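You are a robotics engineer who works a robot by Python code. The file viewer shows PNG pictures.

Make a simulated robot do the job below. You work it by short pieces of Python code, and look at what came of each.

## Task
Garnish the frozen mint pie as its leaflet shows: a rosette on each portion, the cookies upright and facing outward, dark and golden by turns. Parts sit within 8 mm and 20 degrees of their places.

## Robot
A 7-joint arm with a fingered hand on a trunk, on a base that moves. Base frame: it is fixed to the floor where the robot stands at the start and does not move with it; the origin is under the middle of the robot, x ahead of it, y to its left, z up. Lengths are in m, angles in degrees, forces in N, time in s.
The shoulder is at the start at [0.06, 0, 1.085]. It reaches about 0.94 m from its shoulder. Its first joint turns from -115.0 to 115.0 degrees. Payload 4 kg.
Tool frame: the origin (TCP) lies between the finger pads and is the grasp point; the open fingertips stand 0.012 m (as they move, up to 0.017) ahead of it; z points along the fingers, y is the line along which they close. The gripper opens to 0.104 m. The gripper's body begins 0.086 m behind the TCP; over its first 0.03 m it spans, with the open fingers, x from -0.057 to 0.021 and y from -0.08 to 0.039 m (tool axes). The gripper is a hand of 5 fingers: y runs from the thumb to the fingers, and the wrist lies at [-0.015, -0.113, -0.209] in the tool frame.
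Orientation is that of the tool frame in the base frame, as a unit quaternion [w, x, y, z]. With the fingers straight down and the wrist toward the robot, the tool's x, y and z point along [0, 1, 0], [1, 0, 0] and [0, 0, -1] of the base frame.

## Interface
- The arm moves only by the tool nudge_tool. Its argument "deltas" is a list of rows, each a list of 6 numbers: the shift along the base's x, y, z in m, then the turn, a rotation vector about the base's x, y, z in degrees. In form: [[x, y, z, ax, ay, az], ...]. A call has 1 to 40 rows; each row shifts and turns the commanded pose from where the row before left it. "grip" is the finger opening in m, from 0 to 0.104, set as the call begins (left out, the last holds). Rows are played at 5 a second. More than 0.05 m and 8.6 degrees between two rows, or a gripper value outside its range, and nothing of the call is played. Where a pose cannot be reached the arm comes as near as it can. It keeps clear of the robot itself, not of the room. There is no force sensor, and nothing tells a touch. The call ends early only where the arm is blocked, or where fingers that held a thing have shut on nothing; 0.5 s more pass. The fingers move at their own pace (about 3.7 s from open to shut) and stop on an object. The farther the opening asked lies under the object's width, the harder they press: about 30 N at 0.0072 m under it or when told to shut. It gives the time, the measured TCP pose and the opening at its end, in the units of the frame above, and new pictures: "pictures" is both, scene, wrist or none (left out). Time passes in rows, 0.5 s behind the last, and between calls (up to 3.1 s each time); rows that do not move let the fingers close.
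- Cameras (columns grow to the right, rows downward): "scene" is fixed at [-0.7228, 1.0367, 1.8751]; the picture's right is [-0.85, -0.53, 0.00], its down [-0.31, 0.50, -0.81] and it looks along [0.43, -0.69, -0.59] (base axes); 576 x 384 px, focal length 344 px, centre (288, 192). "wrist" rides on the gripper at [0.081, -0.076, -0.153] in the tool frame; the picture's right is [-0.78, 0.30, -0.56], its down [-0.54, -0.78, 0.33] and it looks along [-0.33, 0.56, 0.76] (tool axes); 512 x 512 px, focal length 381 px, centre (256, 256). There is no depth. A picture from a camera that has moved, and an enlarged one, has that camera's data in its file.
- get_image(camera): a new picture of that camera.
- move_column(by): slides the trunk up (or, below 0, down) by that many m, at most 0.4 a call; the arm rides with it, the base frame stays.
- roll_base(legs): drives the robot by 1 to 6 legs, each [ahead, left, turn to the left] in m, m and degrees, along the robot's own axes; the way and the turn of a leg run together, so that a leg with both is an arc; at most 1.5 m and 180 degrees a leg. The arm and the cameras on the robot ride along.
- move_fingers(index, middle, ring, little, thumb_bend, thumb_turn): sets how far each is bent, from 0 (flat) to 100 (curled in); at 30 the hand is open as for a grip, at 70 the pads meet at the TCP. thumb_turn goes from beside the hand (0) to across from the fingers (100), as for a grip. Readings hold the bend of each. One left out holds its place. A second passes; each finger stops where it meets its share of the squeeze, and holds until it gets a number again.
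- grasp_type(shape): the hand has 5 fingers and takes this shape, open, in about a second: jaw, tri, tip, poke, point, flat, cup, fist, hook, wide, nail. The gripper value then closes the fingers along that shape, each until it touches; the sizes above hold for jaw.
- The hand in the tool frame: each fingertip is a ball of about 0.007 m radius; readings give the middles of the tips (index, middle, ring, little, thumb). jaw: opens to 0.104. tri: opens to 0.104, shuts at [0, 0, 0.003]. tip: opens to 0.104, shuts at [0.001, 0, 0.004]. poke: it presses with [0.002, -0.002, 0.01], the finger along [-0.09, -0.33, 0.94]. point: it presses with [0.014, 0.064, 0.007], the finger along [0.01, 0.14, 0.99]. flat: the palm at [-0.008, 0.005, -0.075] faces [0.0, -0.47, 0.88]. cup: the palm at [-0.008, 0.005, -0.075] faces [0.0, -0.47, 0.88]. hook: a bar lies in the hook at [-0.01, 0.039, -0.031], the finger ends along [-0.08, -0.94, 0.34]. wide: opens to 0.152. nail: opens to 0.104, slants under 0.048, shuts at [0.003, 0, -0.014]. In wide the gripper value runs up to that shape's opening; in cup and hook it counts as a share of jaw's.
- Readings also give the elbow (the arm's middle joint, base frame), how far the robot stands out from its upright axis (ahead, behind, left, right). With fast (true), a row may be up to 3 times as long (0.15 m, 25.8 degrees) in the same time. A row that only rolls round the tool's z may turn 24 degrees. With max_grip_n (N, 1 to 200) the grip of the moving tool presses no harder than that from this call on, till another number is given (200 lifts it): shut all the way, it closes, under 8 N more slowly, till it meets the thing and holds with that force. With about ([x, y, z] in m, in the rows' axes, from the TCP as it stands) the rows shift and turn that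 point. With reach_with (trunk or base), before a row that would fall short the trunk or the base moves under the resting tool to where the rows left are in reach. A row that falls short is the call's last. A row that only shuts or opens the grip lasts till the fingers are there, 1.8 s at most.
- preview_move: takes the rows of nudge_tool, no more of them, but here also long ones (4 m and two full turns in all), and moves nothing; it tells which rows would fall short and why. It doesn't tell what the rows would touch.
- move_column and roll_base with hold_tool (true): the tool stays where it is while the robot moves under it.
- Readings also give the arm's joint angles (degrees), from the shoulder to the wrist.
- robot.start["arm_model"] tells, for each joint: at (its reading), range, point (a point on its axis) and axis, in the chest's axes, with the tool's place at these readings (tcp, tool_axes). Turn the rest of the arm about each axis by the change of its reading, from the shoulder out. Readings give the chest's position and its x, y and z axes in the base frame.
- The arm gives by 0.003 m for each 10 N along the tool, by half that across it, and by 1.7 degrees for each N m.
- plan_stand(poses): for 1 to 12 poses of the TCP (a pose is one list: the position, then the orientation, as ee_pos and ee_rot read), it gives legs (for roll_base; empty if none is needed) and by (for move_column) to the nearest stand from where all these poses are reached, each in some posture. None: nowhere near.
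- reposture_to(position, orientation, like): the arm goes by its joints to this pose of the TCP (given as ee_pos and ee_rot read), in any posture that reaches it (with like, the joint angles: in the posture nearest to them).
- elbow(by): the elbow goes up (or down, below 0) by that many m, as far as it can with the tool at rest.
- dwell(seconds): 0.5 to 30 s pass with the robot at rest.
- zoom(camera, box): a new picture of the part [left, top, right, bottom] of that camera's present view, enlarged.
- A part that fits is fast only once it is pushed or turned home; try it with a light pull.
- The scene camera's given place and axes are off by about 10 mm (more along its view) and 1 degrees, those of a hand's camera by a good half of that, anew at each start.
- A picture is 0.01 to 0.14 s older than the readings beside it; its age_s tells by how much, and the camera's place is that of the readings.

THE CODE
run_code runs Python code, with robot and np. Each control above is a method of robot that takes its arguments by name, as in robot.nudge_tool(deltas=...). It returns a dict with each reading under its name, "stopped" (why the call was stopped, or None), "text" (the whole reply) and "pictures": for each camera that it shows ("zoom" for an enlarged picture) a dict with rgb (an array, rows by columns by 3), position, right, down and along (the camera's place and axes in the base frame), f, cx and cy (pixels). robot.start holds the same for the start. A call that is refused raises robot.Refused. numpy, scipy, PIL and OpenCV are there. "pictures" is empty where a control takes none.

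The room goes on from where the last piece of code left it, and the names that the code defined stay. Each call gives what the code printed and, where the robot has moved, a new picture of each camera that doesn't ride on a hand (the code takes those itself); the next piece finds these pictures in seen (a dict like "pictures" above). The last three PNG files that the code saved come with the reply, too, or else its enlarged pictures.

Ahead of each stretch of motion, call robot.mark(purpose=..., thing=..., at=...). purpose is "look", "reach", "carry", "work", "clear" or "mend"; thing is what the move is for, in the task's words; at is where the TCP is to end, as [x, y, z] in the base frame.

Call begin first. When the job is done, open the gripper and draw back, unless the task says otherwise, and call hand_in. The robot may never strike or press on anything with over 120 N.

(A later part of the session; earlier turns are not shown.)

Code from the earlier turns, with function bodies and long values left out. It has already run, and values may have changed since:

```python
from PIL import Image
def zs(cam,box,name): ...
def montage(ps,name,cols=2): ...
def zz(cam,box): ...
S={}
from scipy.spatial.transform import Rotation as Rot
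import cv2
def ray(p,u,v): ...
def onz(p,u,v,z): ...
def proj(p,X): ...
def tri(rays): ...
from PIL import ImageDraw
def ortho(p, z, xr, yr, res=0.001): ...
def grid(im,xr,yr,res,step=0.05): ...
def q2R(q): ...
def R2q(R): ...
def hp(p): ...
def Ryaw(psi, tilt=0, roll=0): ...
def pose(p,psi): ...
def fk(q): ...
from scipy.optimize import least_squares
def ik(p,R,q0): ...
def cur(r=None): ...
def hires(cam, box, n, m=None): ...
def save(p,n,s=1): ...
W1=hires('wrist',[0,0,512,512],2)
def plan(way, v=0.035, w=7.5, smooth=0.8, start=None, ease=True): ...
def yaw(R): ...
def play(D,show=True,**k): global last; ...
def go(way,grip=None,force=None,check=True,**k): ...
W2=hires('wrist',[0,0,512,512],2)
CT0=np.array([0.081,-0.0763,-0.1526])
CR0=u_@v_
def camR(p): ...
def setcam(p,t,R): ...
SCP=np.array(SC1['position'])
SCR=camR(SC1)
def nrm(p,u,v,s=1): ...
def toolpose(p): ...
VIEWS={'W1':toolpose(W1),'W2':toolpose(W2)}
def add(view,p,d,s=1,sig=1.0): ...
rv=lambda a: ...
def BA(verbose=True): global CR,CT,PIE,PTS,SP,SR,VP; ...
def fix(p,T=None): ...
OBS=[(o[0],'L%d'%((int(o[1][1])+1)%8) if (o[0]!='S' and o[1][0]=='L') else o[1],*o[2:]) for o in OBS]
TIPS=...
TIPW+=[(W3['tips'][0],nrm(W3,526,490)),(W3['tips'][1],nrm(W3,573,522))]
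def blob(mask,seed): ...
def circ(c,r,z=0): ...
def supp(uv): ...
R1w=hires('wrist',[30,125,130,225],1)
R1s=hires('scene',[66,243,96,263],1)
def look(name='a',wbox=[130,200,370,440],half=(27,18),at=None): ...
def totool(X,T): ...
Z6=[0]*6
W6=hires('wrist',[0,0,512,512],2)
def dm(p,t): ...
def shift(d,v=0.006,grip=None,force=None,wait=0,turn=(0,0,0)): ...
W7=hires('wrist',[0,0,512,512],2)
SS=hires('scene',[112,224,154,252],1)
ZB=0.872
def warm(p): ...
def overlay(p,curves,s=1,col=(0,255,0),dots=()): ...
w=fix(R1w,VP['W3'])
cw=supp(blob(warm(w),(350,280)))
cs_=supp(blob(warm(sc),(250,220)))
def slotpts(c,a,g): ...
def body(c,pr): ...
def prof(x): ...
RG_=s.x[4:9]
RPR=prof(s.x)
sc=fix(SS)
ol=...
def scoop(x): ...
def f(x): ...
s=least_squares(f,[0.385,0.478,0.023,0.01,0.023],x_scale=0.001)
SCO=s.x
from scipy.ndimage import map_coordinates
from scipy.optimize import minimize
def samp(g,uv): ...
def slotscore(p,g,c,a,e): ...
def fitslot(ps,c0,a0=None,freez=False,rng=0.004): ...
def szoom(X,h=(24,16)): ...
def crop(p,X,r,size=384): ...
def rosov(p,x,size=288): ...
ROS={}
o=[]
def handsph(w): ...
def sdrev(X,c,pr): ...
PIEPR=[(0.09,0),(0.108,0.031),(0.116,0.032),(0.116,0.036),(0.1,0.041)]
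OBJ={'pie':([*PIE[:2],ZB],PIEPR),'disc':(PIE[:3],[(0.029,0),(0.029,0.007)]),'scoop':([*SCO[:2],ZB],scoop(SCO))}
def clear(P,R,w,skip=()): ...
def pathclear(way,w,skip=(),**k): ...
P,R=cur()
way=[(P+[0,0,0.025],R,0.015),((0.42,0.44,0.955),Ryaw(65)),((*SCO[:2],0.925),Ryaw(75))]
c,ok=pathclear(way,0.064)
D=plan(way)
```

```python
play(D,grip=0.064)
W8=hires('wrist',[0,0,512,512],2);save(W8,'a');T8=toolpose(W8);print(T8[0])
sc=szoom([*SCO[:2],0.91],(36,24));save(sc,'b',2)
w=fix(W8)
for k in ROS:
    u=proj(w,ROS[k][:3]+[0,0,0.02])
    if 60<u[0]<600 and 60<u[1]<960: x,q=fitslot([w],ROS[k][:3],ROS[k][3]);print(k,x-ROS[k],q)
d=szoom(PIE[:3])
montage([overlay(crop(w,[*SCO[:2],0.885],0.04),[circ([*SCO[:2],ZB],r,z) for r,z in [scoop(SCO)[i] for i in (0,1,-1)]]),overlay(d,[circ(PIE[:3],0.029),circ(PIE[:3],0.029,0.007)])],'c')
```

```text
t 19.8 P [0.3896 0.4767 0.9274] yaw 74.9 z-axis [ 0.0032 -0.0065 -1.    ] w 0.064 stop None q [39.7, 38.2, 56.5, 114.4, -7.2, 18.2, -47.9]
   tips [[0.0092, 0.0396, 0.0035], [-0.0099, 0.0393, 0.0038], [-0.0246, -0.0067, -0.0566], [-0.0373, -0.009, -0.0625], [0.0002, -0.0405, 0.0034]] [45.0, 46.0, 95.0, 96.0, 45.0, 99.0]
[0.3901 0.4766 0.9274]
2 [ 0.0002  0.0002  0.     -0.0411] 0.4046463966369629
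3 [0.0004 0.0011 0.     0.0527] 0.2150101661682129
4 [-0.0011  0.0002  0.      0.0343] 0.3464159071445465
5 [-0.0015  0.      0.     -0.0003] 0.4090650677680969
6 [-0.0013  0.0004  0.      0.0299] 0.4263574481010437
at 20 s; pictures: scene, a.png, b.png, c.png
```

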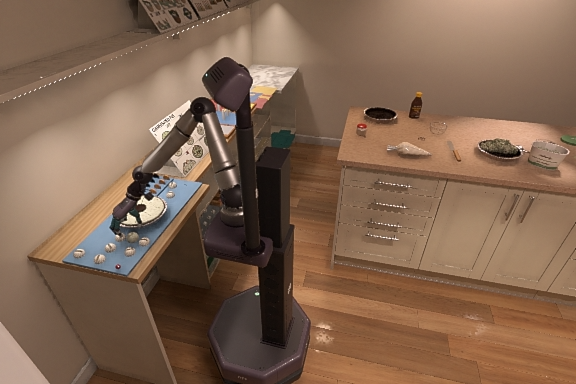

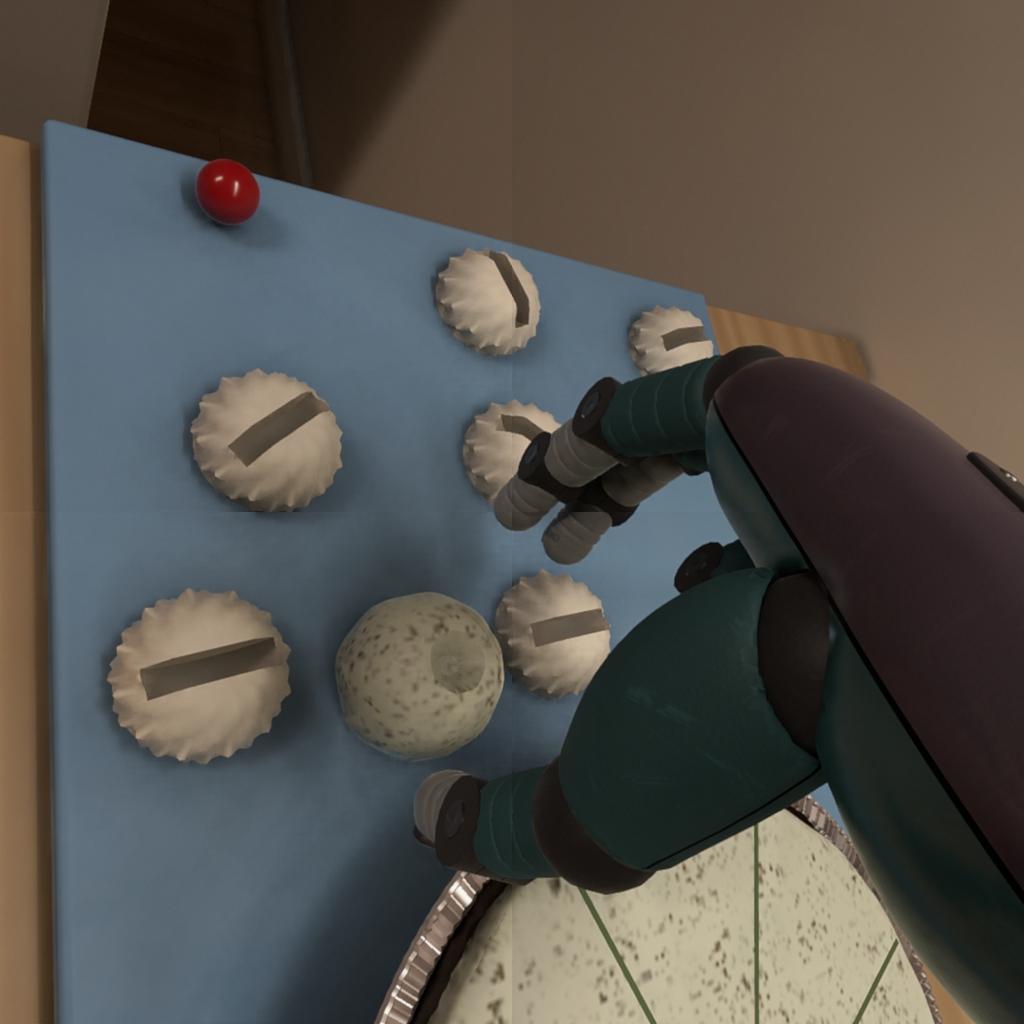

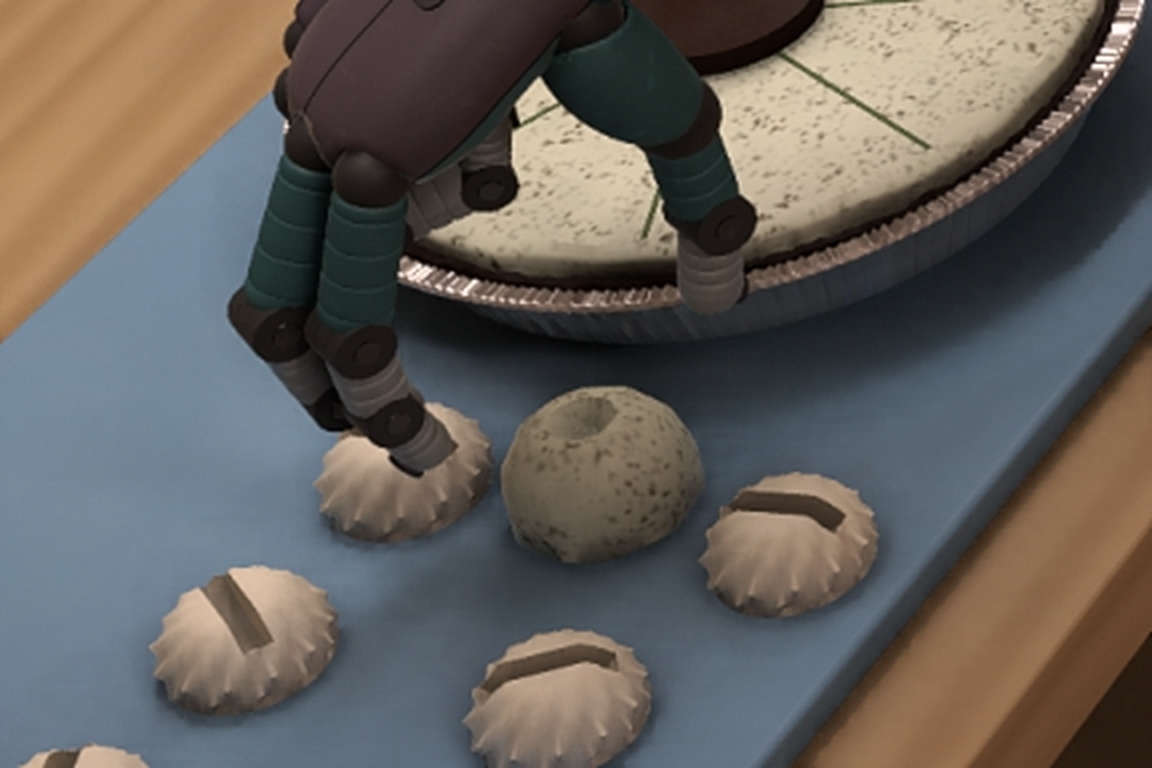

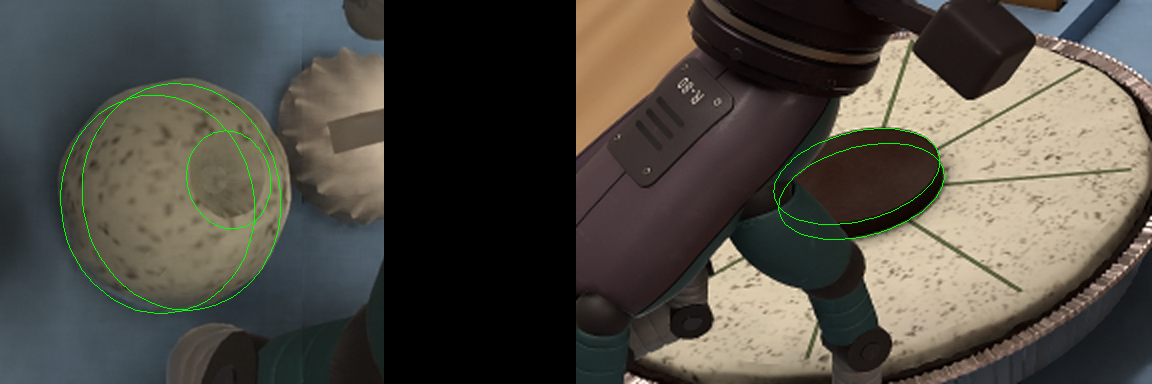

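```python
shift(np.array([0.3905,0.4767,0.8865])-T8[0],v=0.013,grip=0.056)
play([Z6]*4,grip=0.0,max_grip_n=6)
W9,S9=look();T9=toolpose(W9);print(T9[0])
```

```text
t 21.2 P [0.392  0.477  0.8851] yaw 74.8 z-axis [ 0.0015 -0.0042 -1.    ] w 0.057 stop None q [35.6, 43.4, 51.1, 114.9, -9.7, 12.3, -48.6]
   tips [[0.0091, 0.0349, 0.0038], [-0.0085, 0.0361, 0.0042], [-0.0246, -0.0067, -0.0566], [-0.0373, -0.009, -0.0625], [0.0, -0.0371, 0.0033]] [48.0, 48.0, 95.0, 96.0, 48.0, 100.0]
t 23.1 P [0.3919 0.477  0.885 ] yaw 74.8 z-axis [ 0.0015 -0.0042 -1.    ] w 0.0393 stop None q [35.6, 43.4, 51.1, 115.0, -9.8, 12.3, -48.6]
   tips [[0.009, 0.0257, 0.0039], [-0.0091, 0.026, 0.0042], [-0.0244, -0.0068, -0.0647], [-0.0353, -0.0073, -0.0693], [0.0004, -0.0294, 0.0034]] [55.0, 56.0, 100.0, 100.0, 55.0, 100.0]
[0.3915 0.4771 0.8846]
at 23 s; pictures: scene, a.png, b.png
```

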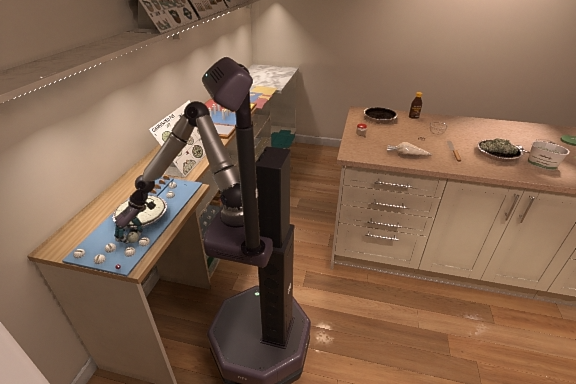

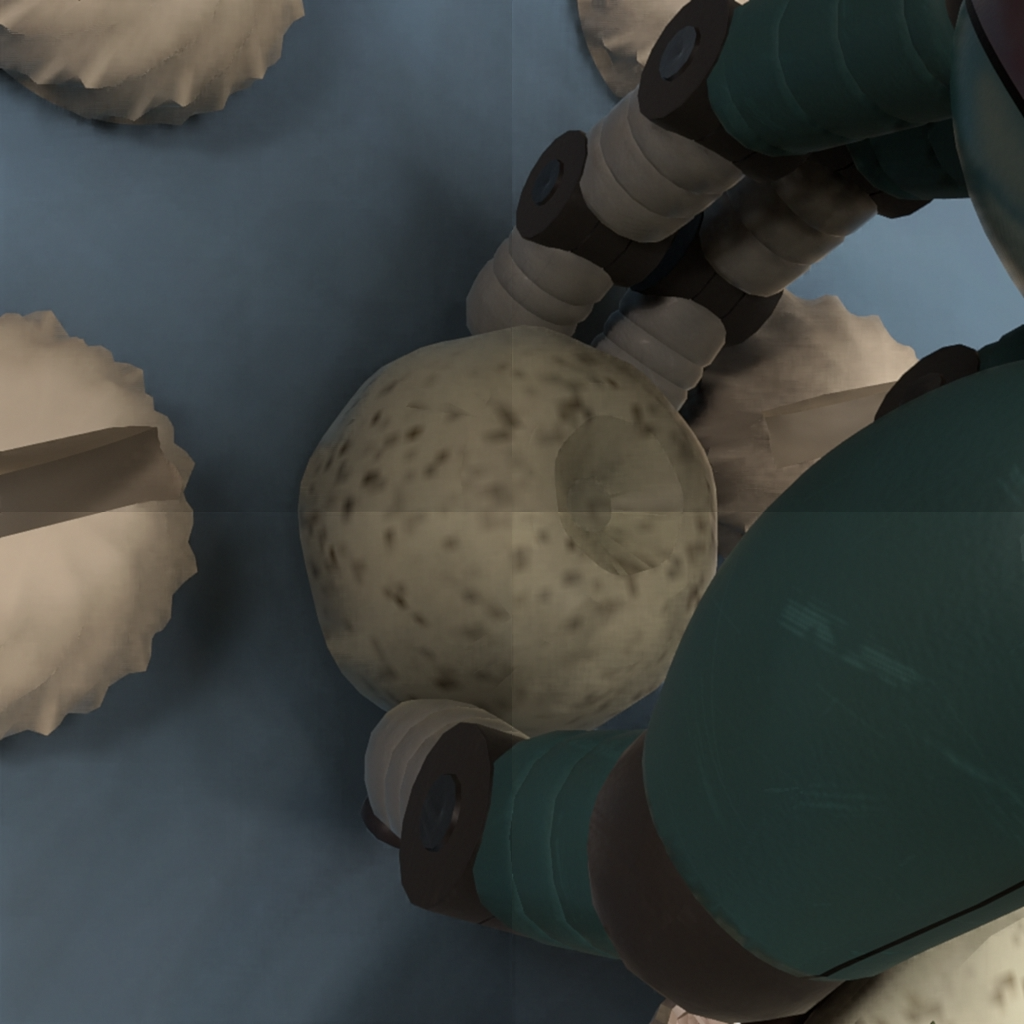

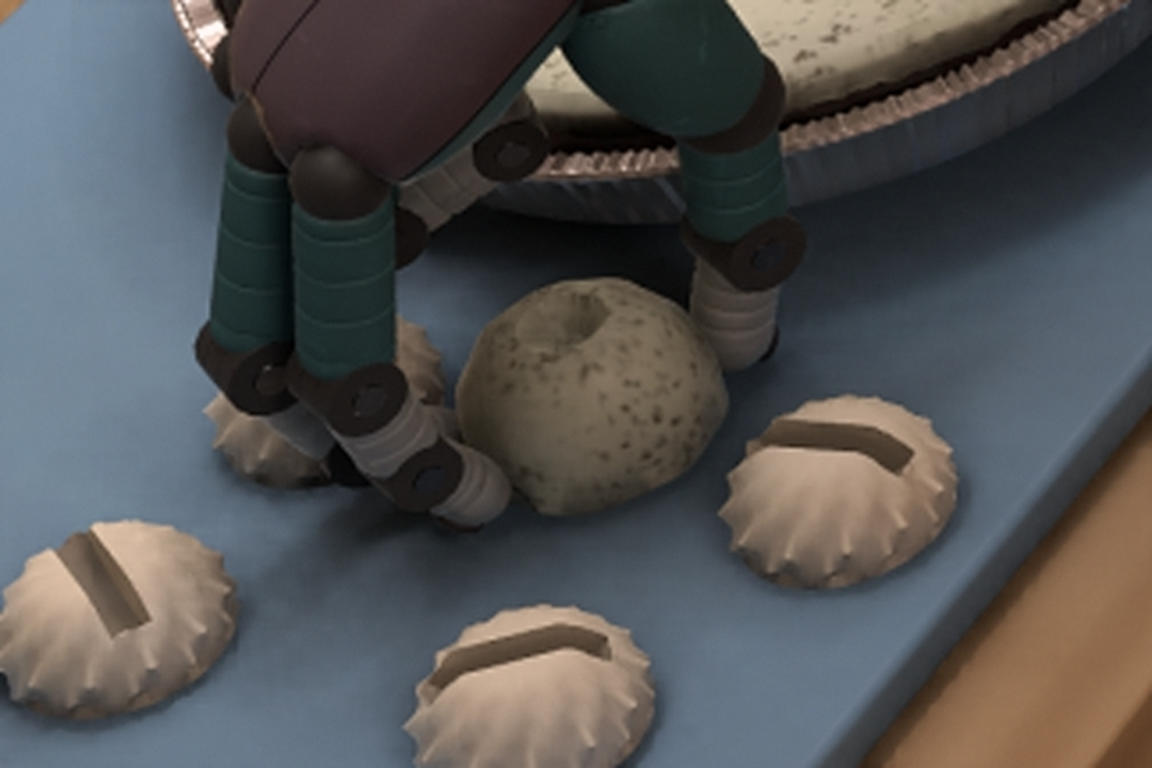

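```python
robot.mark(purpose='carry',thing='mint scoop',at=[*PIE[:2],0.933])
P,R=cur()
way=[(P+[0,0,0.016],R,0.009),(P+[0,0,0.05],R,0.02),(P+[0.025,-0.03,0.07],Ryaw(68)),((PIE[0],PIE[1],0.946),Ryaw(50))]
c,ok=pathclear(way,0.04,['scoop'],v=0.03);assert ok and c>0
go(way,v=0.03)
W10=hires('wrist',[0,0,512,512],2);save(W10,'a');T10=toolpose(W10);print(T10[0])
S10=szoom([*PIE[:2],0.93],(36,24));save(S10,'b',2)
```

```text
rows 10 min clear (0.0032, 'R4') every row is in reach
t 26.4 P [0.4833 0.354  0.9465] yaw 50.1 z-axis [-0.0014 -0.0038 -1.    ] w 0.0393 stop None q [52.0, 34.9, 51.1, 109.9, -3.4, 18.7, -43.1]
   tips [[0.009, 0.0257, 0.0039], [-0.0091, 0.026, 0.0042], [-0.0255, -0.0033, -0.0662], [-0.0367, -0.0062, -0.07], [0.0004, -0.0294, 0.0034]] [55.0, 56.0, 100.0, 100.0, 55.0, 100.0]
[0.4835 0.3534 0.9463]
at 26 s; pictures: scene, a.png, b.png
```

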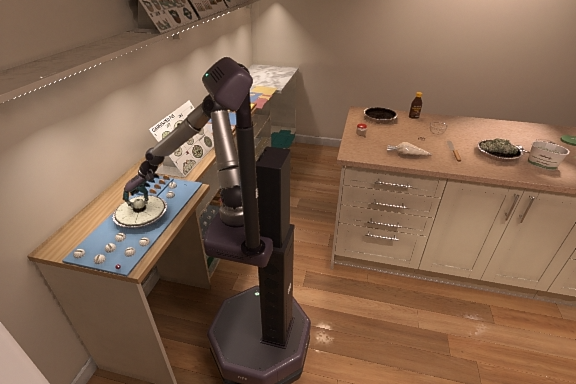

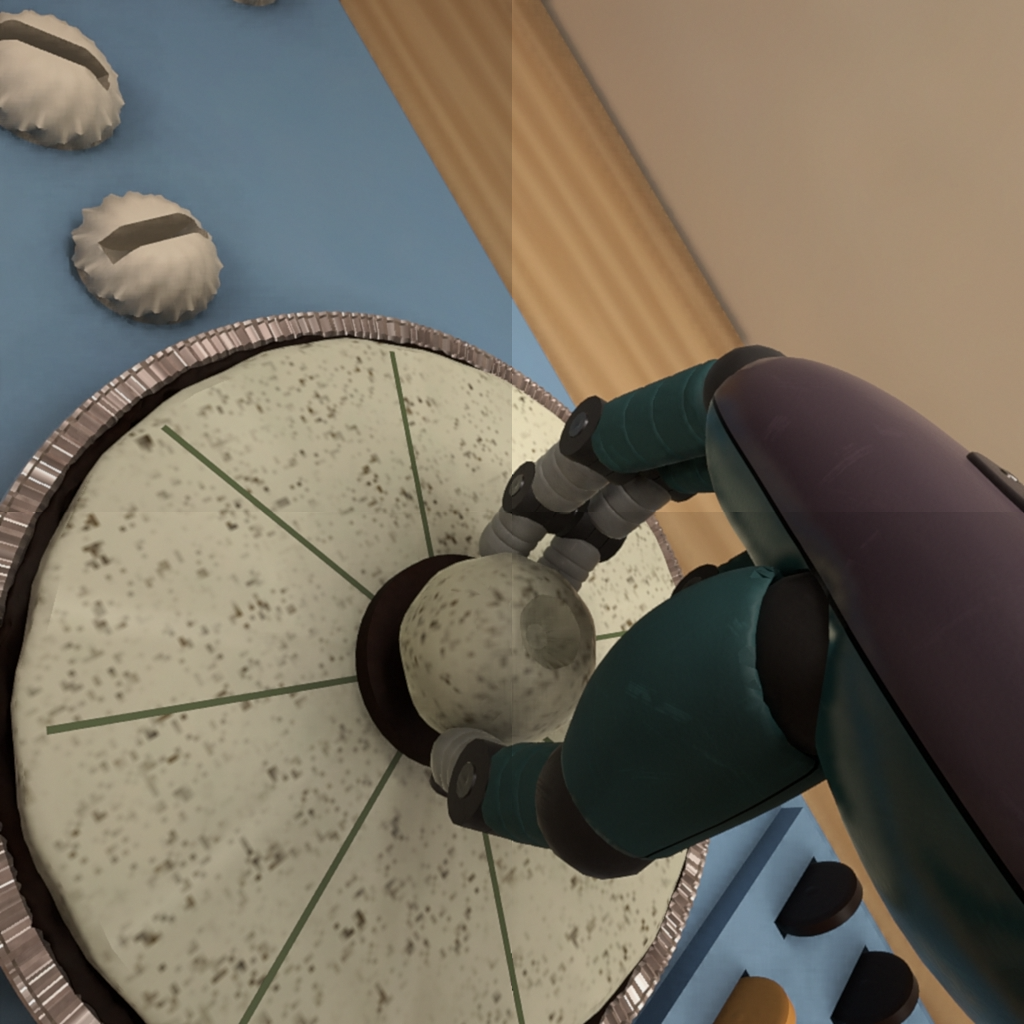

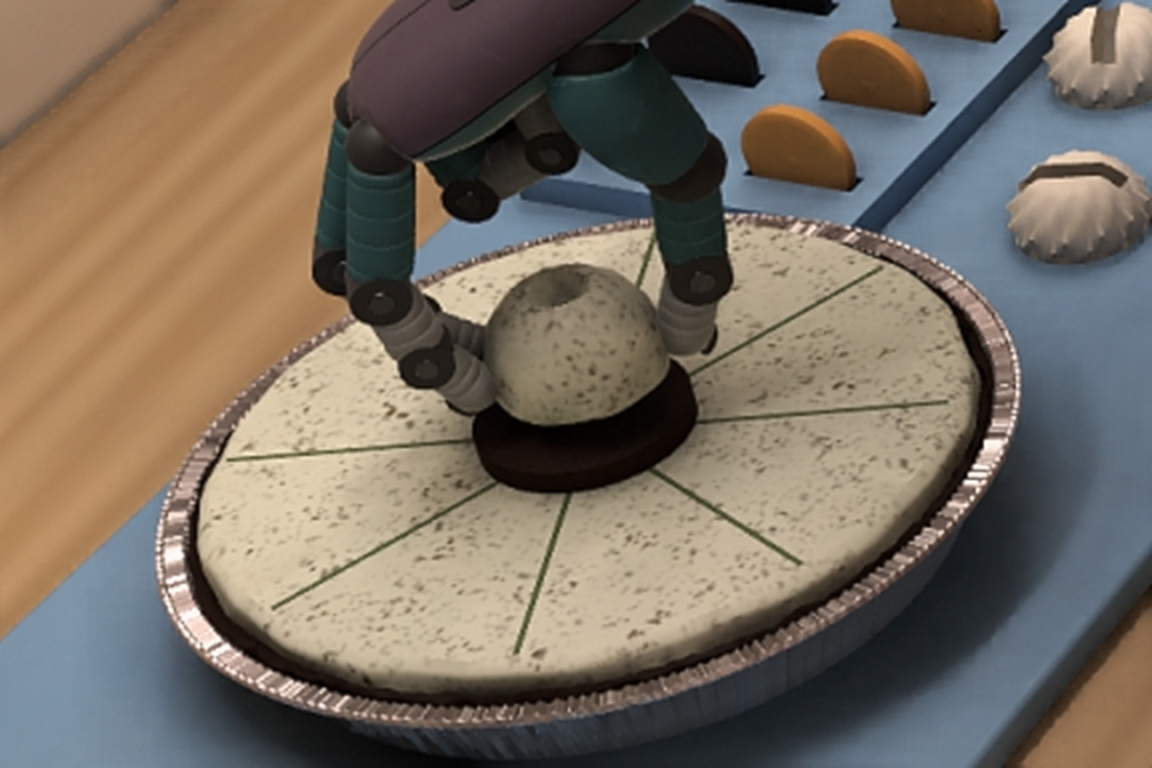

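```python
VIEWS['W10']=toolpose(W10);add('W10',W10,{'L2':(392,352),'L3':(163.5,427),'L4':(47.5,730.5)})
VIEWS['W8']=toolpose(W8);add('W8',W8,{'L0':(896,940)})
add('W8',W8,{'r1a':(662.5,335),'r1b':(667,350)},sig=1.5)
add('W8',W8,{'cherry':(228,191.5)});add('S',S['s1'],{'cherry':(679,573.5)},2,2)
OBS=[o for o in OBS if o[1]!='r4a']
s=BA()
RES=0.0003;HW=0.1
def pieortho(p):
    o=ortho(p,PIE[2],(PIE[0]-HW,PIE[0]+HW),(PIE[1]-HW,PIE[1]+HW),RES)
    g=np.log(o.astype(np.float32).mean(2)+10);return o,cv2.GaussianBlur(g,(0,0),1.3)-cv2.GaussianBlur(g,(0,0),7)
def mkref():
    global REFS,PATCH
    REFS=[pieortho(p) for p in (fix(W2,VP['W2']),fix(W1,VP['W1']),fix(S['s2']))];PATCH=[];h=20
    for r in range(40,630,22):
        for c in range(40,630,22):
            X=np.array([PIE[0]+HW-r*RES,PIE[1]+HW-c*RES,PIE[2]])
            if not 0.034<np.linalg.norm(X-PIE[:3])<0.091: continue
            ts=[g[r-h:r+h+1,c-h:c+h+1] for o,g in REFS]
            for t in ts:
                if t.std()>1e-3 and np.corrcoef(t.ravel(),ts[2].ravel())[0,1]>0.55: PATCH.append((r,c,X,t));break
mkref()
def locate(p,T=None,verbose=True):
    T0=toolpose(p);T=T or T0
    for it in range(2):
        w=fix(p,T);o,g=pieortho(w);h=20;m=16 if it==0 else 5;Xs=[];U=[]
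        for r,c,X,t in PATCH:
            a=g[r-h-m:r+h+m+1,c-h-m:c+h+m+1]
            if a.std()<1e-3: continue
            M=cv2.matchTemplate(a,t,cv2.TM_CCOEFF_NORMED);i,j=np.unravel_index(M.argmax(),M.shape)
            if M[i,j]<0.72 or min(i,j)==0 or max(i,j)==2*m: continue
            di=0.5*(M[i-1,j]-M[i+1,j])/(M[i-1,j]-2*M[i,j]+M[i+1,j]);dj=0.5*(M[i,j-1]-M[i,j+1])/(M[i,j-1]-2*M[i,j]+M[i,j+1])
            Xs.append(X);U.append(proj(w,X-[(i+di-m)*RES,(j+dj-m)*RES,0]))
        if len(Xs)<6: print('locate: few',len(Xs));return T0
        Xs=np.array(Xs);U=np.array(U)
        def mk(x): return T0[0]+x[:3],rv(x[3:])@T0[1]
        s=least_squares(lambda x:np.r_[((proj(fix(p,mk(x)),Xs)-U)*762/p['f']).ravel(),x[:3]/0.001,x[3:]/0.001],np.zeros(6),x_scale=0.001,loss='cauchy');T=mk(s.x)
    if verbose: print('locate n',len(Xs),'dP',s.x[:3],'dR',np.degrees(s.x[3:]).round(2),'res',np.median(np.abs(s.fun)).round(2))
    return T
for p in (W1,W2,W6,W7,W8): locate(p)
T10=locate(W10)
S10=fix(S10);w=fix(W10,T10)
X,e=tri([ray(w,551,631),ray(S10,556/2,287/2)]);print('dimple',X,e,X-PIE[:3],totool(X,T10))
montage([overlay(crop(p,X,0.05,512),[circ(X-[0,0,0.0295],r,z) for r,z in [scoop(SCO)[i] for i in (0,1,-1)]]+[circ(PIE[:3],0.029,0.007)]) for p in (w,S10)],'a')
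```

```text
cost 522.2883810537436 99 wrist [ 0.001   0.0003 -0.0016] [ 0.5625 -0.0486  1.0341] sd [0.0007 0.0008 0.0009] 
scene [ 0.008  -0.0044 -0.0115] [-0.8885 -0.1324  0.3308] 
pie [0.4847 0.3558 0.9139] -4.640888313984861 0.09633077800416125 sd [0.0009 0.0006 0.001  0.0036 0.0003]
cherry [0.294  0.6095 0.8847]
r1a [0.4799 0.6411 0.8881]
r1b [0.4839 0.6356 0.8867]
rFL [0.647  0.2626 0.8855]
rNR [0.5891 0.0697 0.885 ]
ring [0.5009 0.0748 0.8776]
W1 [-0.0005  0.0003  0.0005] [ 0.0193 -0.0052  0.073 ]
W2 [-0.0002  0.0006 -0.0006] [-0.004   0.0253  0.0194]
W3 [ 0.001  -0.0007 -0.0004] [ 0.0172 -0.0328 -0.058 ]
W6 [ 0.001   0.0003 -0.0004] [ 0.0101 -0.0166  0.0035]
W10 [ 0.0006  0.0014 -0.0006] [-0.0078 -0.0034  0.0337]
W8 [-0.0085 -0.0216  0.0257] [-0.0477  0.0007 -0.0997]
144.37103098184505
locate n 274 dP [-0.0002  0.0004 -0.0001] dR [-0.02  0.02  0.12] res 0.12
locate n 394 dP [-0.0003  0.0006 -0.0007] dR [0.   0.01 0.02] res 0.01
locate n 273 dP [ 0.0007  0.0002 -0.0002] dR [ 0.12 -0.09  0.01] res 0.05
locate n 258 dP [0.0006 0.0005 0.0007] dR [0.18 0.01 0.04] res 0.05
locate n 76 dP [ 0.0008  0.0018 -0.0001] dR [0.01 0.25 0.  ] res 0.11
locate n 274 dP [ 0.0004  0.0013 -0.0009] dR [0.24 0.   0.07] res 0.13
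dimple [0.481  0.3548 0.9647] [0.0001, 0.0001] [-0.0037 -0.001   0.0508] [ 0.0023 -0.0018 -0.0192]
at 26 s; pictures: a.png
```

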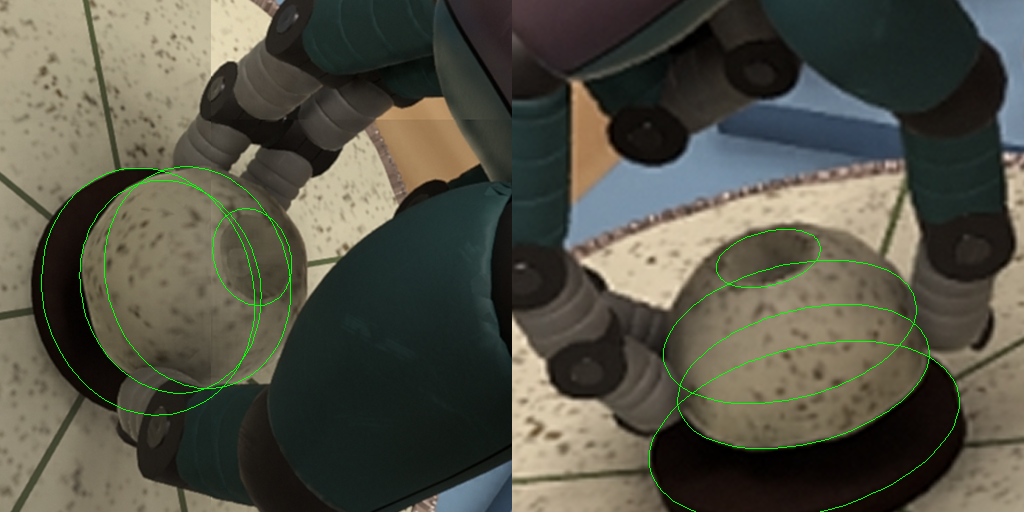

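```python
OBS=[(o[0],'L7',*o[2:]) if (o[0]=='W8' and o[1]=='L0') else o for o in OBS]
s=BA(False);mkref()
def matches(w,m=8,thr=0.72):
    o,g=pieortho(w);h=20;out={}
    for k,(r,c,X,t) in enumerate(PATCH):
        a=g[r-h-m:r+h+m+1,c-h-m:c+h+m+1]
        if a.std()<1e-3: continue
        M=cv2.matchTemplate(a,t,cv2.TM_CCOEFF_NORMED);i,j=np.unravel_index(M.argmax(),M.shape)
        if M[i,j]<thr or min(i,j)==0 or max(i,j)==2*m: continue
        di=0.5*(M[i-1,j]-M[i+1,j])/(M[i-1,j]-2*M[i,j]+M[i+1,j]);dj=0.5*(M[i,j-1]-M[i,j+1])/(M[i,j-1]-2*M[i,j]+M[i,j+1])
        out[k]=proj(w,X-[(i+di-m)*RES,(j+dj-m)*RES,0])
    return out
VIEWS['W7']=toolpose(W7);PIC={'W1':W1,'W2':W2,'W6':W6,'W7':W7,'W8':W8,'W10':W10}
MM={v:matches(fix(p,VP.get(v))) for v,p in PIC.items()};MM['S']=matches(fix(S['s2']),thr=0.65);PIC['S']=S['s2']
good=[k for k in range(len(PATCH)) if sum(k in m for m in MM.values())>=4][::9];print(len(good))
for v,m in MM.items(): add(v,PIC[v],{'t%03d'%k:m[k] for k in good if k in m},sig=0.4)
import inspect
def BA(verbose=True):
    global CT,CR,SP,SR,PIE,PTS,VP
    vs=list(VIEWS); names=sorted({o[1] for o in OBS if o[1]!='C' and o[1][0]!='L'})
    def cams(x):
        ct=CT0+x[0:3];cr=rv(x[3:6])@CR0
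        C={'S':(SCP+x[6:9],rv(x[9:12])@SCR)};T={}
        for i,v in enumerate(vs):
            d=x[17+6*i:23+6*i];P=VIEWS[v][0]+d[:3];R=rv(d[3:])@VIEWS[v][1];T[v]=(P,R);C[v]=(P+R@ct,R@cr)
        return ct,cr,C,T
    n0=17+6*len(vs)
    x0=np.zeros(n0+3*len(names));x0[12:17]=PIE;x0[:3]=CT-CT0;x0[3:6]=Rot.from_matrix(CR@CR0.T).as_rotvec();x0[6:9]=SP-SCP;x0[9:12]=Rot.from_matrix(SR@SCR.T).as_rotvec()
    _,_,C,_=cams(x0)
    for i,n in enumerate(names):
        rs=[]
        for o in OBS:
            if o[1]==n:
                d=C[o[0]][1]@[o[2],o[3],1];rs.append((C[o[0]][0],d/np.linalg.norm(d)))
        x0[n0+3*i:n0+3*i+3]=tri(rs)[0]
    def pts(x):
        X={n:x[n0+3*i:n0+3*i+3] for i,n in enumerate(names)};X['C']=x[12:15]
        for k in range(8): a=x[15]+k*np.pi/4;X['L%d'%k]=x[12:15]+x[16]*np.array([np.cos(a),np.sin(a),0])
        return X
    def f(x):
        ct,cr,C,T=cams(x);X=pts(x);r=[]
        for v,n,a,b,s in OBS:
            c=C[v][1].T@(X[n]-C[v][0]);r+=[(c[0]/c[2]-a)/s,(c[1]/c[2]-b)/s]
        for t,(a,b) in TIPW:
            c=cr.T@(t-ct);r+=[(c[0]-a*c[2])/0.0006,(c[1]-b*c[2])/0.0006]
        for v,t,(a,b) in TIPS:
            c=C['S'][1].T@(T[v][0]+T[v][1]@t-C['S'][0]);r+=[(c[0]-a*c[2])/0.001,(c[1]-b*c[2])/0.001]
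        r+=[(X[n][2]-x[14])/0.0002 for n in names if n[0]=='t']
        r+=list(x[0:3]/0.005)+list(x[3:6]/0.008)+list(x[6:9]/0.012)+list(x[9:12]/0.015)
        for i in range(len(vs)): r+=list(x[17+6*i:20+6*i]/0.0007)+list(x[20+6*i:23+6*i]/0.002)
        return np.array(r)
    s=least_squares(f,x0,x_scale=0.001,loss='soft_l1',f_scale=2,max_nfev=25);x=s.x
    CT,CR,C,VP=cams(x);SP,SR=C['S'];PIE=x[12:17].copy();PTS=pts(x)
    sd=np.sqrt(np.diag(np.linalg.inv(s.jac.T@s.jac)))
    print('cost',s.cost,len(s.fun)-len(x),'wrist',x[:3],np.degrees(x[3:6]),'sd',sd[:3],'\nscene',x[6:9],np.degrees(x[9:12]),'\npie',PIE[:3],np.degrees(PIE[3]),PIE[4],'sd',sd[12:17])
    if verbose:
        for n in names:
            if n[0]!='t': print(n,PTS[n])
        for i,v in enumerate(vs): print(v,x[17+6*i:20+6*i],np.degrees(x[20+6*i:23+6*i]))
        print(np.abs(s.fun).max())
    return s
s=BA();mkref()
T10=locate(W10)
S10=fix(S10);w=fix(W10,T10)
X,e=tri([ray(w,551,631),ray(S10,556/2,287/2)]);print('dimple',X,e,X-PIE[:3],totool(X,T10))
montage([overlay(crop(p,X,0.05,512),[circ(X-[0,0,0.031],r,z) for r,z in [scoop(SCO)[i] for i in (0,1)]]+[circ(PIE[:3],0.029,0.007),circ(PIE[:3],0.029)]) for p in (w,S10)],'a')
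```

```text
cost 1028.1790182760892 99 wrist [ 0.001   0.0001 -0.0014] [ 0.4929 -0.0331  1.0581] sd [0.0007 0.0008 0.0009] 
scene [ 0.0073 -0.0058 -0.0138] [-0.9129 -0.1984  0.3902] 
pie [0.4846 0.3559 0.9143] -4.647193631295341 0.09613355442424652 sd [0.0009 0.0006 0.001  0.0036 0.0003]
33
cost 1115.1510939084867 349 wrist [ 0.0005 -0.0001 -0.0011] [0.4138 0.03   0.9761] sd [0.0006 0.0006 0.0007] 
scene [ 0.0095 -0.0037 -0.0098] [-0.7926 -0.0994  0.2264] 
pie [0.4848 0.3556 0.9133] -4.619094447154121 0.09638933860895399 sd [0.0008 0.0005 0.0008 0.0032 0.0002]
cherry [0.2661 0.6037 0.8958]
r1a [0.4795 0.6412 0.8887]
r1b [0.4835 0.6357 0.8872]
rFL [0.6469 0.2623 0.8851]
rNR [0.5902 0.0687 0.8832]
ring [0.5016 0.074  0.8759]
W1 [-0.0007 -0.0001  0.    ] [-0.0815  0.0471  0.1   ]
W2 [-0.0004  0.0004 -0.0008] [-0.0461  0.0451  0.0445]
W3 [ 0.0006 -0.0005  0.    ] [ 0.0265 -0.052  -0.0927]
W6 [ 0.0007  0.0002 -0.0004] [ 0.0387 -0.0809  0.0232]
W10 [ 0.0004  0.0012 -0.001 ] [0.1152 0.0165 0.0555]
W8 [-0.0457 -0.0349  0.0397] [-0.1279  0.0199 -3.4049]
W7 [0.0007 0.0005 0.0005] [ 0.0335 -0.0086  0.052 ]
275.2141700617534
locate n 272 dP [ 0.0004  0.0012 -0.001 ] dR [0.07 0.   0.03] res 0.06
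dimple [0.4809 0.3547 0.9644] [0.0001, 0.0001] [-0.0039 -0.001   0.0511] [ 0.0023 -0.0019 -0.0192]
at 26 s; pictures: a.png
```

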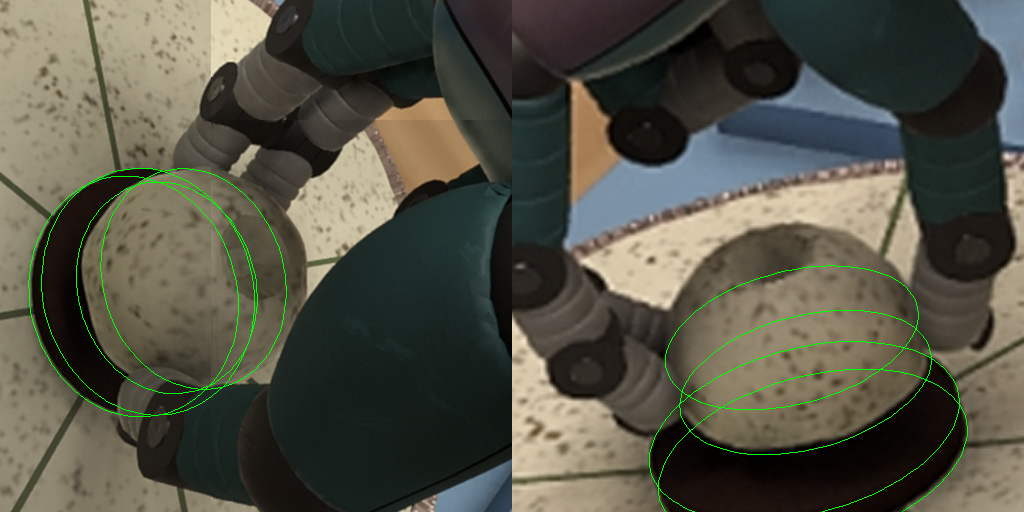

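```python
print([(k,proj(fix(W8),PTS['L%d'%k]).round()) for k in range(3)])
OBS=[(o[0],'L1',*o[2:]) if (o[0]=='W8' and o[1]=='L7') else o for o in OBS if not (o[1][0]=='t')]
s=BA(False);mkref()
MM={v:matches(fix(p,VP.get(v))) for v,p in PIC.items() if v!='S'};MM['S']=matches(fix(S['s2']),thr=0.65)
good=[k for k in range(len(PATCH)) if sum(k in m for m in MM.values())>=4][::9]
for v,m in MM.items(): add(v,PIC[v],{'t%03d'%k:m[k] for k in good if k in m},sig=0.4)
s=BA();mkref()
T10=locate(W10)
S10=fix(S10);w=fix(W10,T10)
X,e=tri([ray(w,551,631),ray(S10,556/2,287/2)]);print('dimple',X,e,X-PIE[:3],totool(X,T10))
```

```text
[(0, array([ 970., 1198.])), (1, array([895., 934.])), (2, array([756., 803.]))]
cost 25.70616942504011 99 wrist [-0.0002  0.0005 -0.0004] [ 0.515  -0.0624  0.7983] sd [0.0006 0.0007 0.0008] 
scene [ 0.0094 -0.0055 -0.0085] [-0.8657 -0.0102  0.3591] 
pie [0.4857 0.3547 0.9128] -4.486219878331822 0.0964591490429296 sd [0.0008 0.0004 0.0009 0.003  0.0003]
cost 183.92978293682967 357 wrist [-0.0006  0.0002 -0.0002] [0.4059 0.0461 0.7556] sd [0.0005 0.0006 0.0006] 
scene [ 0.0071 -0.0074 -0.0074] [-0.7554 -0.051   0.3951] 
pie [0.4858 0.3547 0.9124] -4.457509650212653 0.09656588305007227 sd [0.0006 0.0004 0.0008 0.0027 0.0002]
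cherry [0.3013 0.6094 0.8814]
r1a [0.4786 0.6414 0.8877]
r1b [0.4824 0.636  0.8866]
rFL [0.6485 0.2618 0.8839]
rNR [0.5924 0.0676 0.8818]
ring [0.5034 0.0727 0.8746]
W1 [-0.0004 -0.0005  0.0004] [-0.0979  0.0097  0.0364]
W2 [-0.0006  0.0002 -0.0004] [-0.0245  0.0327  0.0245]
W3 [-0.0006 -0.0004  0.0006] [-0.0016 -0.0204 -0.0246]
W6 [ 0.0007 -0.     -0.0002] [-0.014  -0.0651 -0.0203]
W10 [ 0.0001  0.0004 -0.0008] [ 0.0376 -0.0007 -0.0213]
W8 [ 0.0001  0.0001 -0.0003] [-0.0187  0.0664 -0.0319]
W7 [0.0006 0.0002 0.0007] [0.0641 0.0314 0.0097]
21.780000750929766
locate n 271 dP [ 0.0001  0.0004 -0.0009] dR [ 0.08 -0.01  0.  ] res 0.06
dimple [0.4819 0.3538 0.9636] [0.0001, 0.0001] [-0.0039 -0.0009  0.0512] [ 0.0013 -0.0012 -0.0182]
at 26 s; pictures: none, as the robot has not moved
```

```python
res=np.abs(s.fun[:2*len(OBS)]).reshape(-1,2).max(1);bad={o[1] for o,r_ in zip(OBS,res) if r_>4};print(bad)
OBS=[o for o in OBS if not(o[1] in bad and o[1][0]=='t')];s=BA(False);mkref()
shift([0.003,0.001,-0.0135])
robot.mark(purpose='clear',thing='mint scoop',at=[*PIE[:2],0.97])
play([Z6],grip=0.056)
OBJ['scoop']=(PIE[:3]+[0,0,0.007],[(r,z*1.06) for r,z in scoop(SCO)])
W11=hires('wrist',[0,0,512,512],2);save(W11,'a');T11=locate(W11)
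RR=PIE[4]/1.31;print('ring',RR)
PHI={k:np.degrees(PIE[3])+22.5+45*k for k in range(8)}
SPOT={k:PIE[:3]+RR*np.array([np.cos(np.radians(a)),np.sin(np.radians(a)),0]) for k,a in PHI.items()}
# clearances for pick by yaw
for k in ROS: print('R',k,round((np.degrees(ROS[k][3])+90)%180),[(a,int(1000*clear(ROS[k][:3]+[0,0,0.012],Ryaw(a),0.05,['R%d'%k])[0])) for a in range(-60,131,15)])
for nb in ([],[1],[7],[1,7]):
    for j in nb: OBJ['n%d'%j]=(SPOT[j],RPR)
    print(nb,[(d,int(1000*clear(SPOT[0]+[0,0,0.012],Ryaw(PHI[0]+d),0.047,['pie'])[0])) for d in range(-90,271,15)])
    for j in nb: del OBJ['n%d'%j]
```

```text
{'t320', 't151', 't177'}
cost 51.94553581074986 335 wrist [-0.0006  0.0001 -0.0002] [0.3993 0.0291 0.7425] sd [0.0005 0.0006 0.0006] 
scene [ 0.0072 -0.007  -0.0077] [-0.7733 -0.0528  0.3855] 
pie [0.4858 0.3547 0.9124] -4.449780088549151 0.09658029341853723 sd [0.0006 0.0004 0.0008 0.0027 0.0002]
t 27.5 P [0.4874 0.3561 0.9333] yaw 50.1 z-axis [ 0.0024 -0.0051 -1.    ] w 0.0393 stop None q [50.3, 36.7, 49.4, 109.6, -4.2, 17.1, -43.0]
   tips [[0.009, 0.0257, 0.0039], [-0.0094, 0.0258, 0.0044], [-0.0255, -0.0033, -0.0662], [-0.0367, -0.0062, -0.07], [0.0004, -0.0294, 0.0034]] [56.0, 56.0, 100.0, 100.0, 55.0, 100.0]
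t 29.0 P [0.4875 0.3556 0.9331] yaw 50.1 z-axis [-0.0014 -0.0038 -1.    ] w 0.0563 stop None q [50.2, 36.9, 49.3, 109.5, -4.3, 17.0, -43.0]
   tips [[0.0089, 0.0348, 0.0039], [-0.0089, 0.0362, 0.0033], [-0.0256, -0.0067, -0.055], [-0.0362, -0.0077, -0.0616], [0.0003, -0.0357, 0.0034]] [49.0, 48.0, 95.0, 97.0, 48.0, 100.0]
locate n 253 dP [-0.0001 -0.0002 -0.0001] dR [0.03 0.05 0.04] res 0.07
ring 0.07372541482331085
R 1 120 [(-60, 53), (-45, 55), (-30, 45), (-15, 37), (0, 31), (15, 29), (30, 32), (45, 38), (60, 44), (75, 49), (90, 58), (105, 65), (120, 56)]
R 2 40 [(-60, -1), (-45, 1), (-30, 8), (-15, 16), (0, 24), (15, 29), (30, 27), (45, 27), (60, 18), (75, 10), (90, 4), (105, 0), (120, 2)]
R 3 76 [(-60, -1), (-45, 1), (-30, 8), (-15, 16), (0, 24), (15, 22), (30, 23), (45, 19), (60, 11), (75, 5), (90, 2), (105, 0), (120, -1)]
R 4 111 [(-60, -12), (-45, -11), (-30, -9), (-15, 0), (0, 1), (15, 4), (30, 9), (45, 12), (60, 1), (75, -6), (90, -9), (105, -10), (120, -10)]
R 5 145 [(-60, 6), (-45, 14), (-30, 22), (-15, 27), (0, 23), (15, 22), (30, 19), (45, 20), (60, 12), (75, 6), (90, 4), (105, 7), (120, 13)]
R 6 115 [(-60, 13), (-45, 20), (-30, 16), (-15, 17), (0, 21), (15, 23), (30, 21), (45, 13), (60, 8), (75, 6), (90, 3), (105, 2), (120, 6)]
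R 7 128 [(-60, 14), (-45, 14), (-30, 14), (-15, 18), (0, 26), (15, 33), (30, 29), (45, 21), (60, 15), (75, 13), (90, 8), (105, 6), (120, 8)]
R 8 42 [(-60, 16), (-45, 16), (-30, 19), (-15, 26), (0, 35), (15, 44), (30, 53), (45, 48), (60, 39), (75, 30), (90, 23), (105, 18), (120, 17)]
[] [(-90, 18), (-75, 24), (-60, 26), (-45, 18), (-30, 10), (-15, 2), (0, 0), (15, 2), (30, 10), (45, 18), (60, 27), (75, 35), (90, 35), (105, 27), (120, 19), (135, 11), (150, 6), (165, 4), (180, 1), (195, 0), (210, 4), (225, 11), (240, 14), (255, 14), (270, 18)]
[1] [(-90, 0), (-75, -4), (-60, -4), (-45, 0), (-30, 7), (-15, 2), (0, 0), (15, 2), (30, 10), (45, 15), (60, 7), (75, 0), (90, -3), (105, -2), (120, -5), (135, -5), (150, 0), (165, 4), (180, 1), (195, 0), (210, 4), (225, 11), (240, 14), (255, 7), (270, 0)]
[7] [(-90, -5), (-75, 0), (-60, 7), (-45, 15), (-30, 10), (-15, 2), (0, 0), (15, 2), (30, 7), (45, 0), (60, -4), (75, -4), (90, 0), (105, 7), (120, 15), (135, 11), (150, 6), (165, 4), (180, 1), (195, 0), (210, 0), (225, -3), (240, -2), (255, -5), (270, -5)]
[1, 7] [(-90, -5), (-75, -4), (-60, -4), (-45, 0), (-30, 7), (-15, 2), (0, 0), (15, 2), (30, 7), (45, 0), (60, -4), (75, -4), (90, -3), (105, -2), (120, -5), (135, -5), (150, 0), (165, 4), (180, 1), (195, 0), (210, 0), (225, -3), (240, -2), (255, -5), (270, -5)]
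at 29 s; pictures: scene, a.png
```

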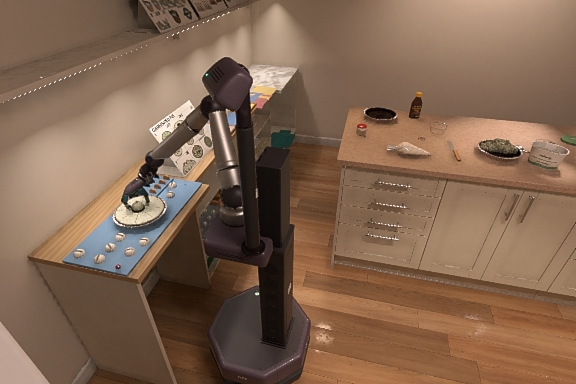

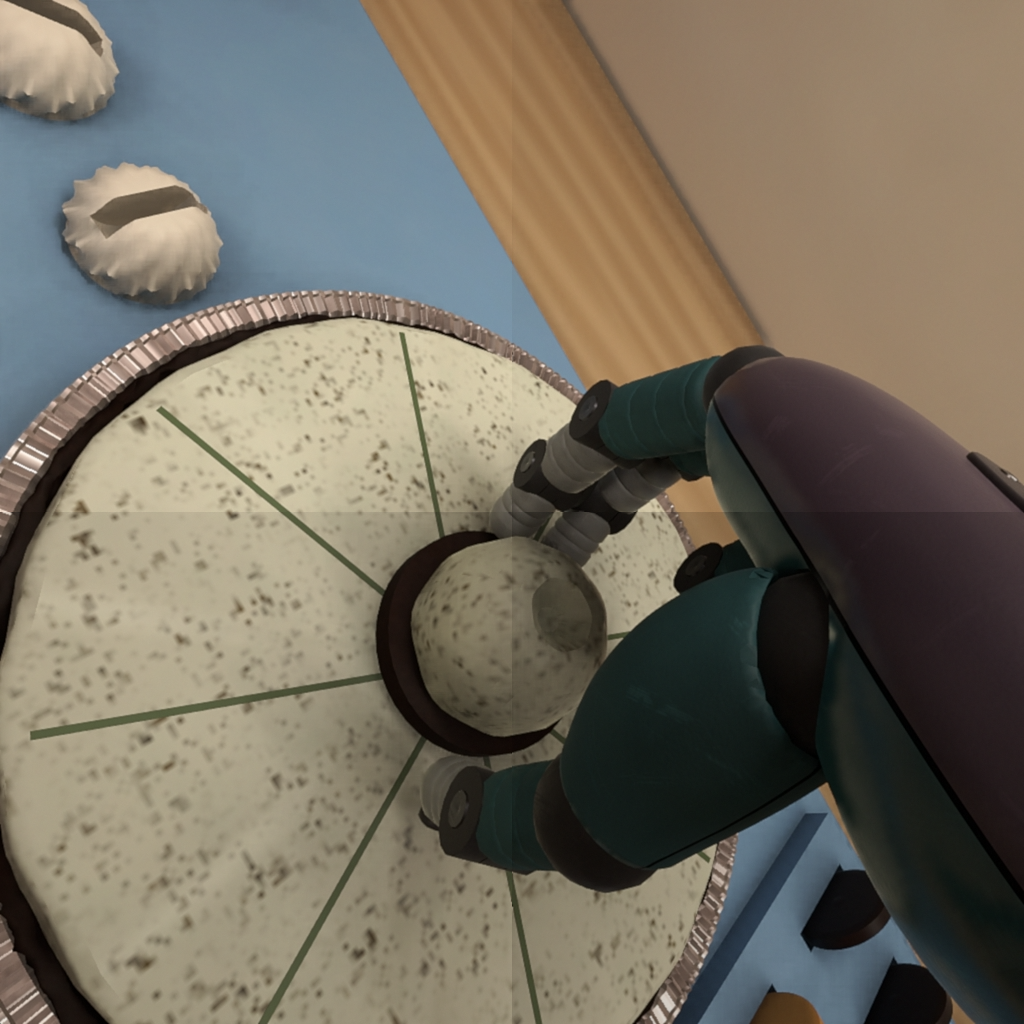

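```python
S11=szoom([*PIE[:2],0.93],(27,18));w=fix(hires('wrist',[170,230,330,390],1),T11)
montage([overlay(crop(p,PIE[:3]+[0,0,0.015],0.05,560),[circ(PIE[:3],0.029,0.007),circ(PIE[:3],0.029),circ(PIE[:3],0.008,0.038)]) for p in (w,S11)],'a')
save(S11,'b',2)
```

```text
at 29 s; pictures: a.png, b.png
```

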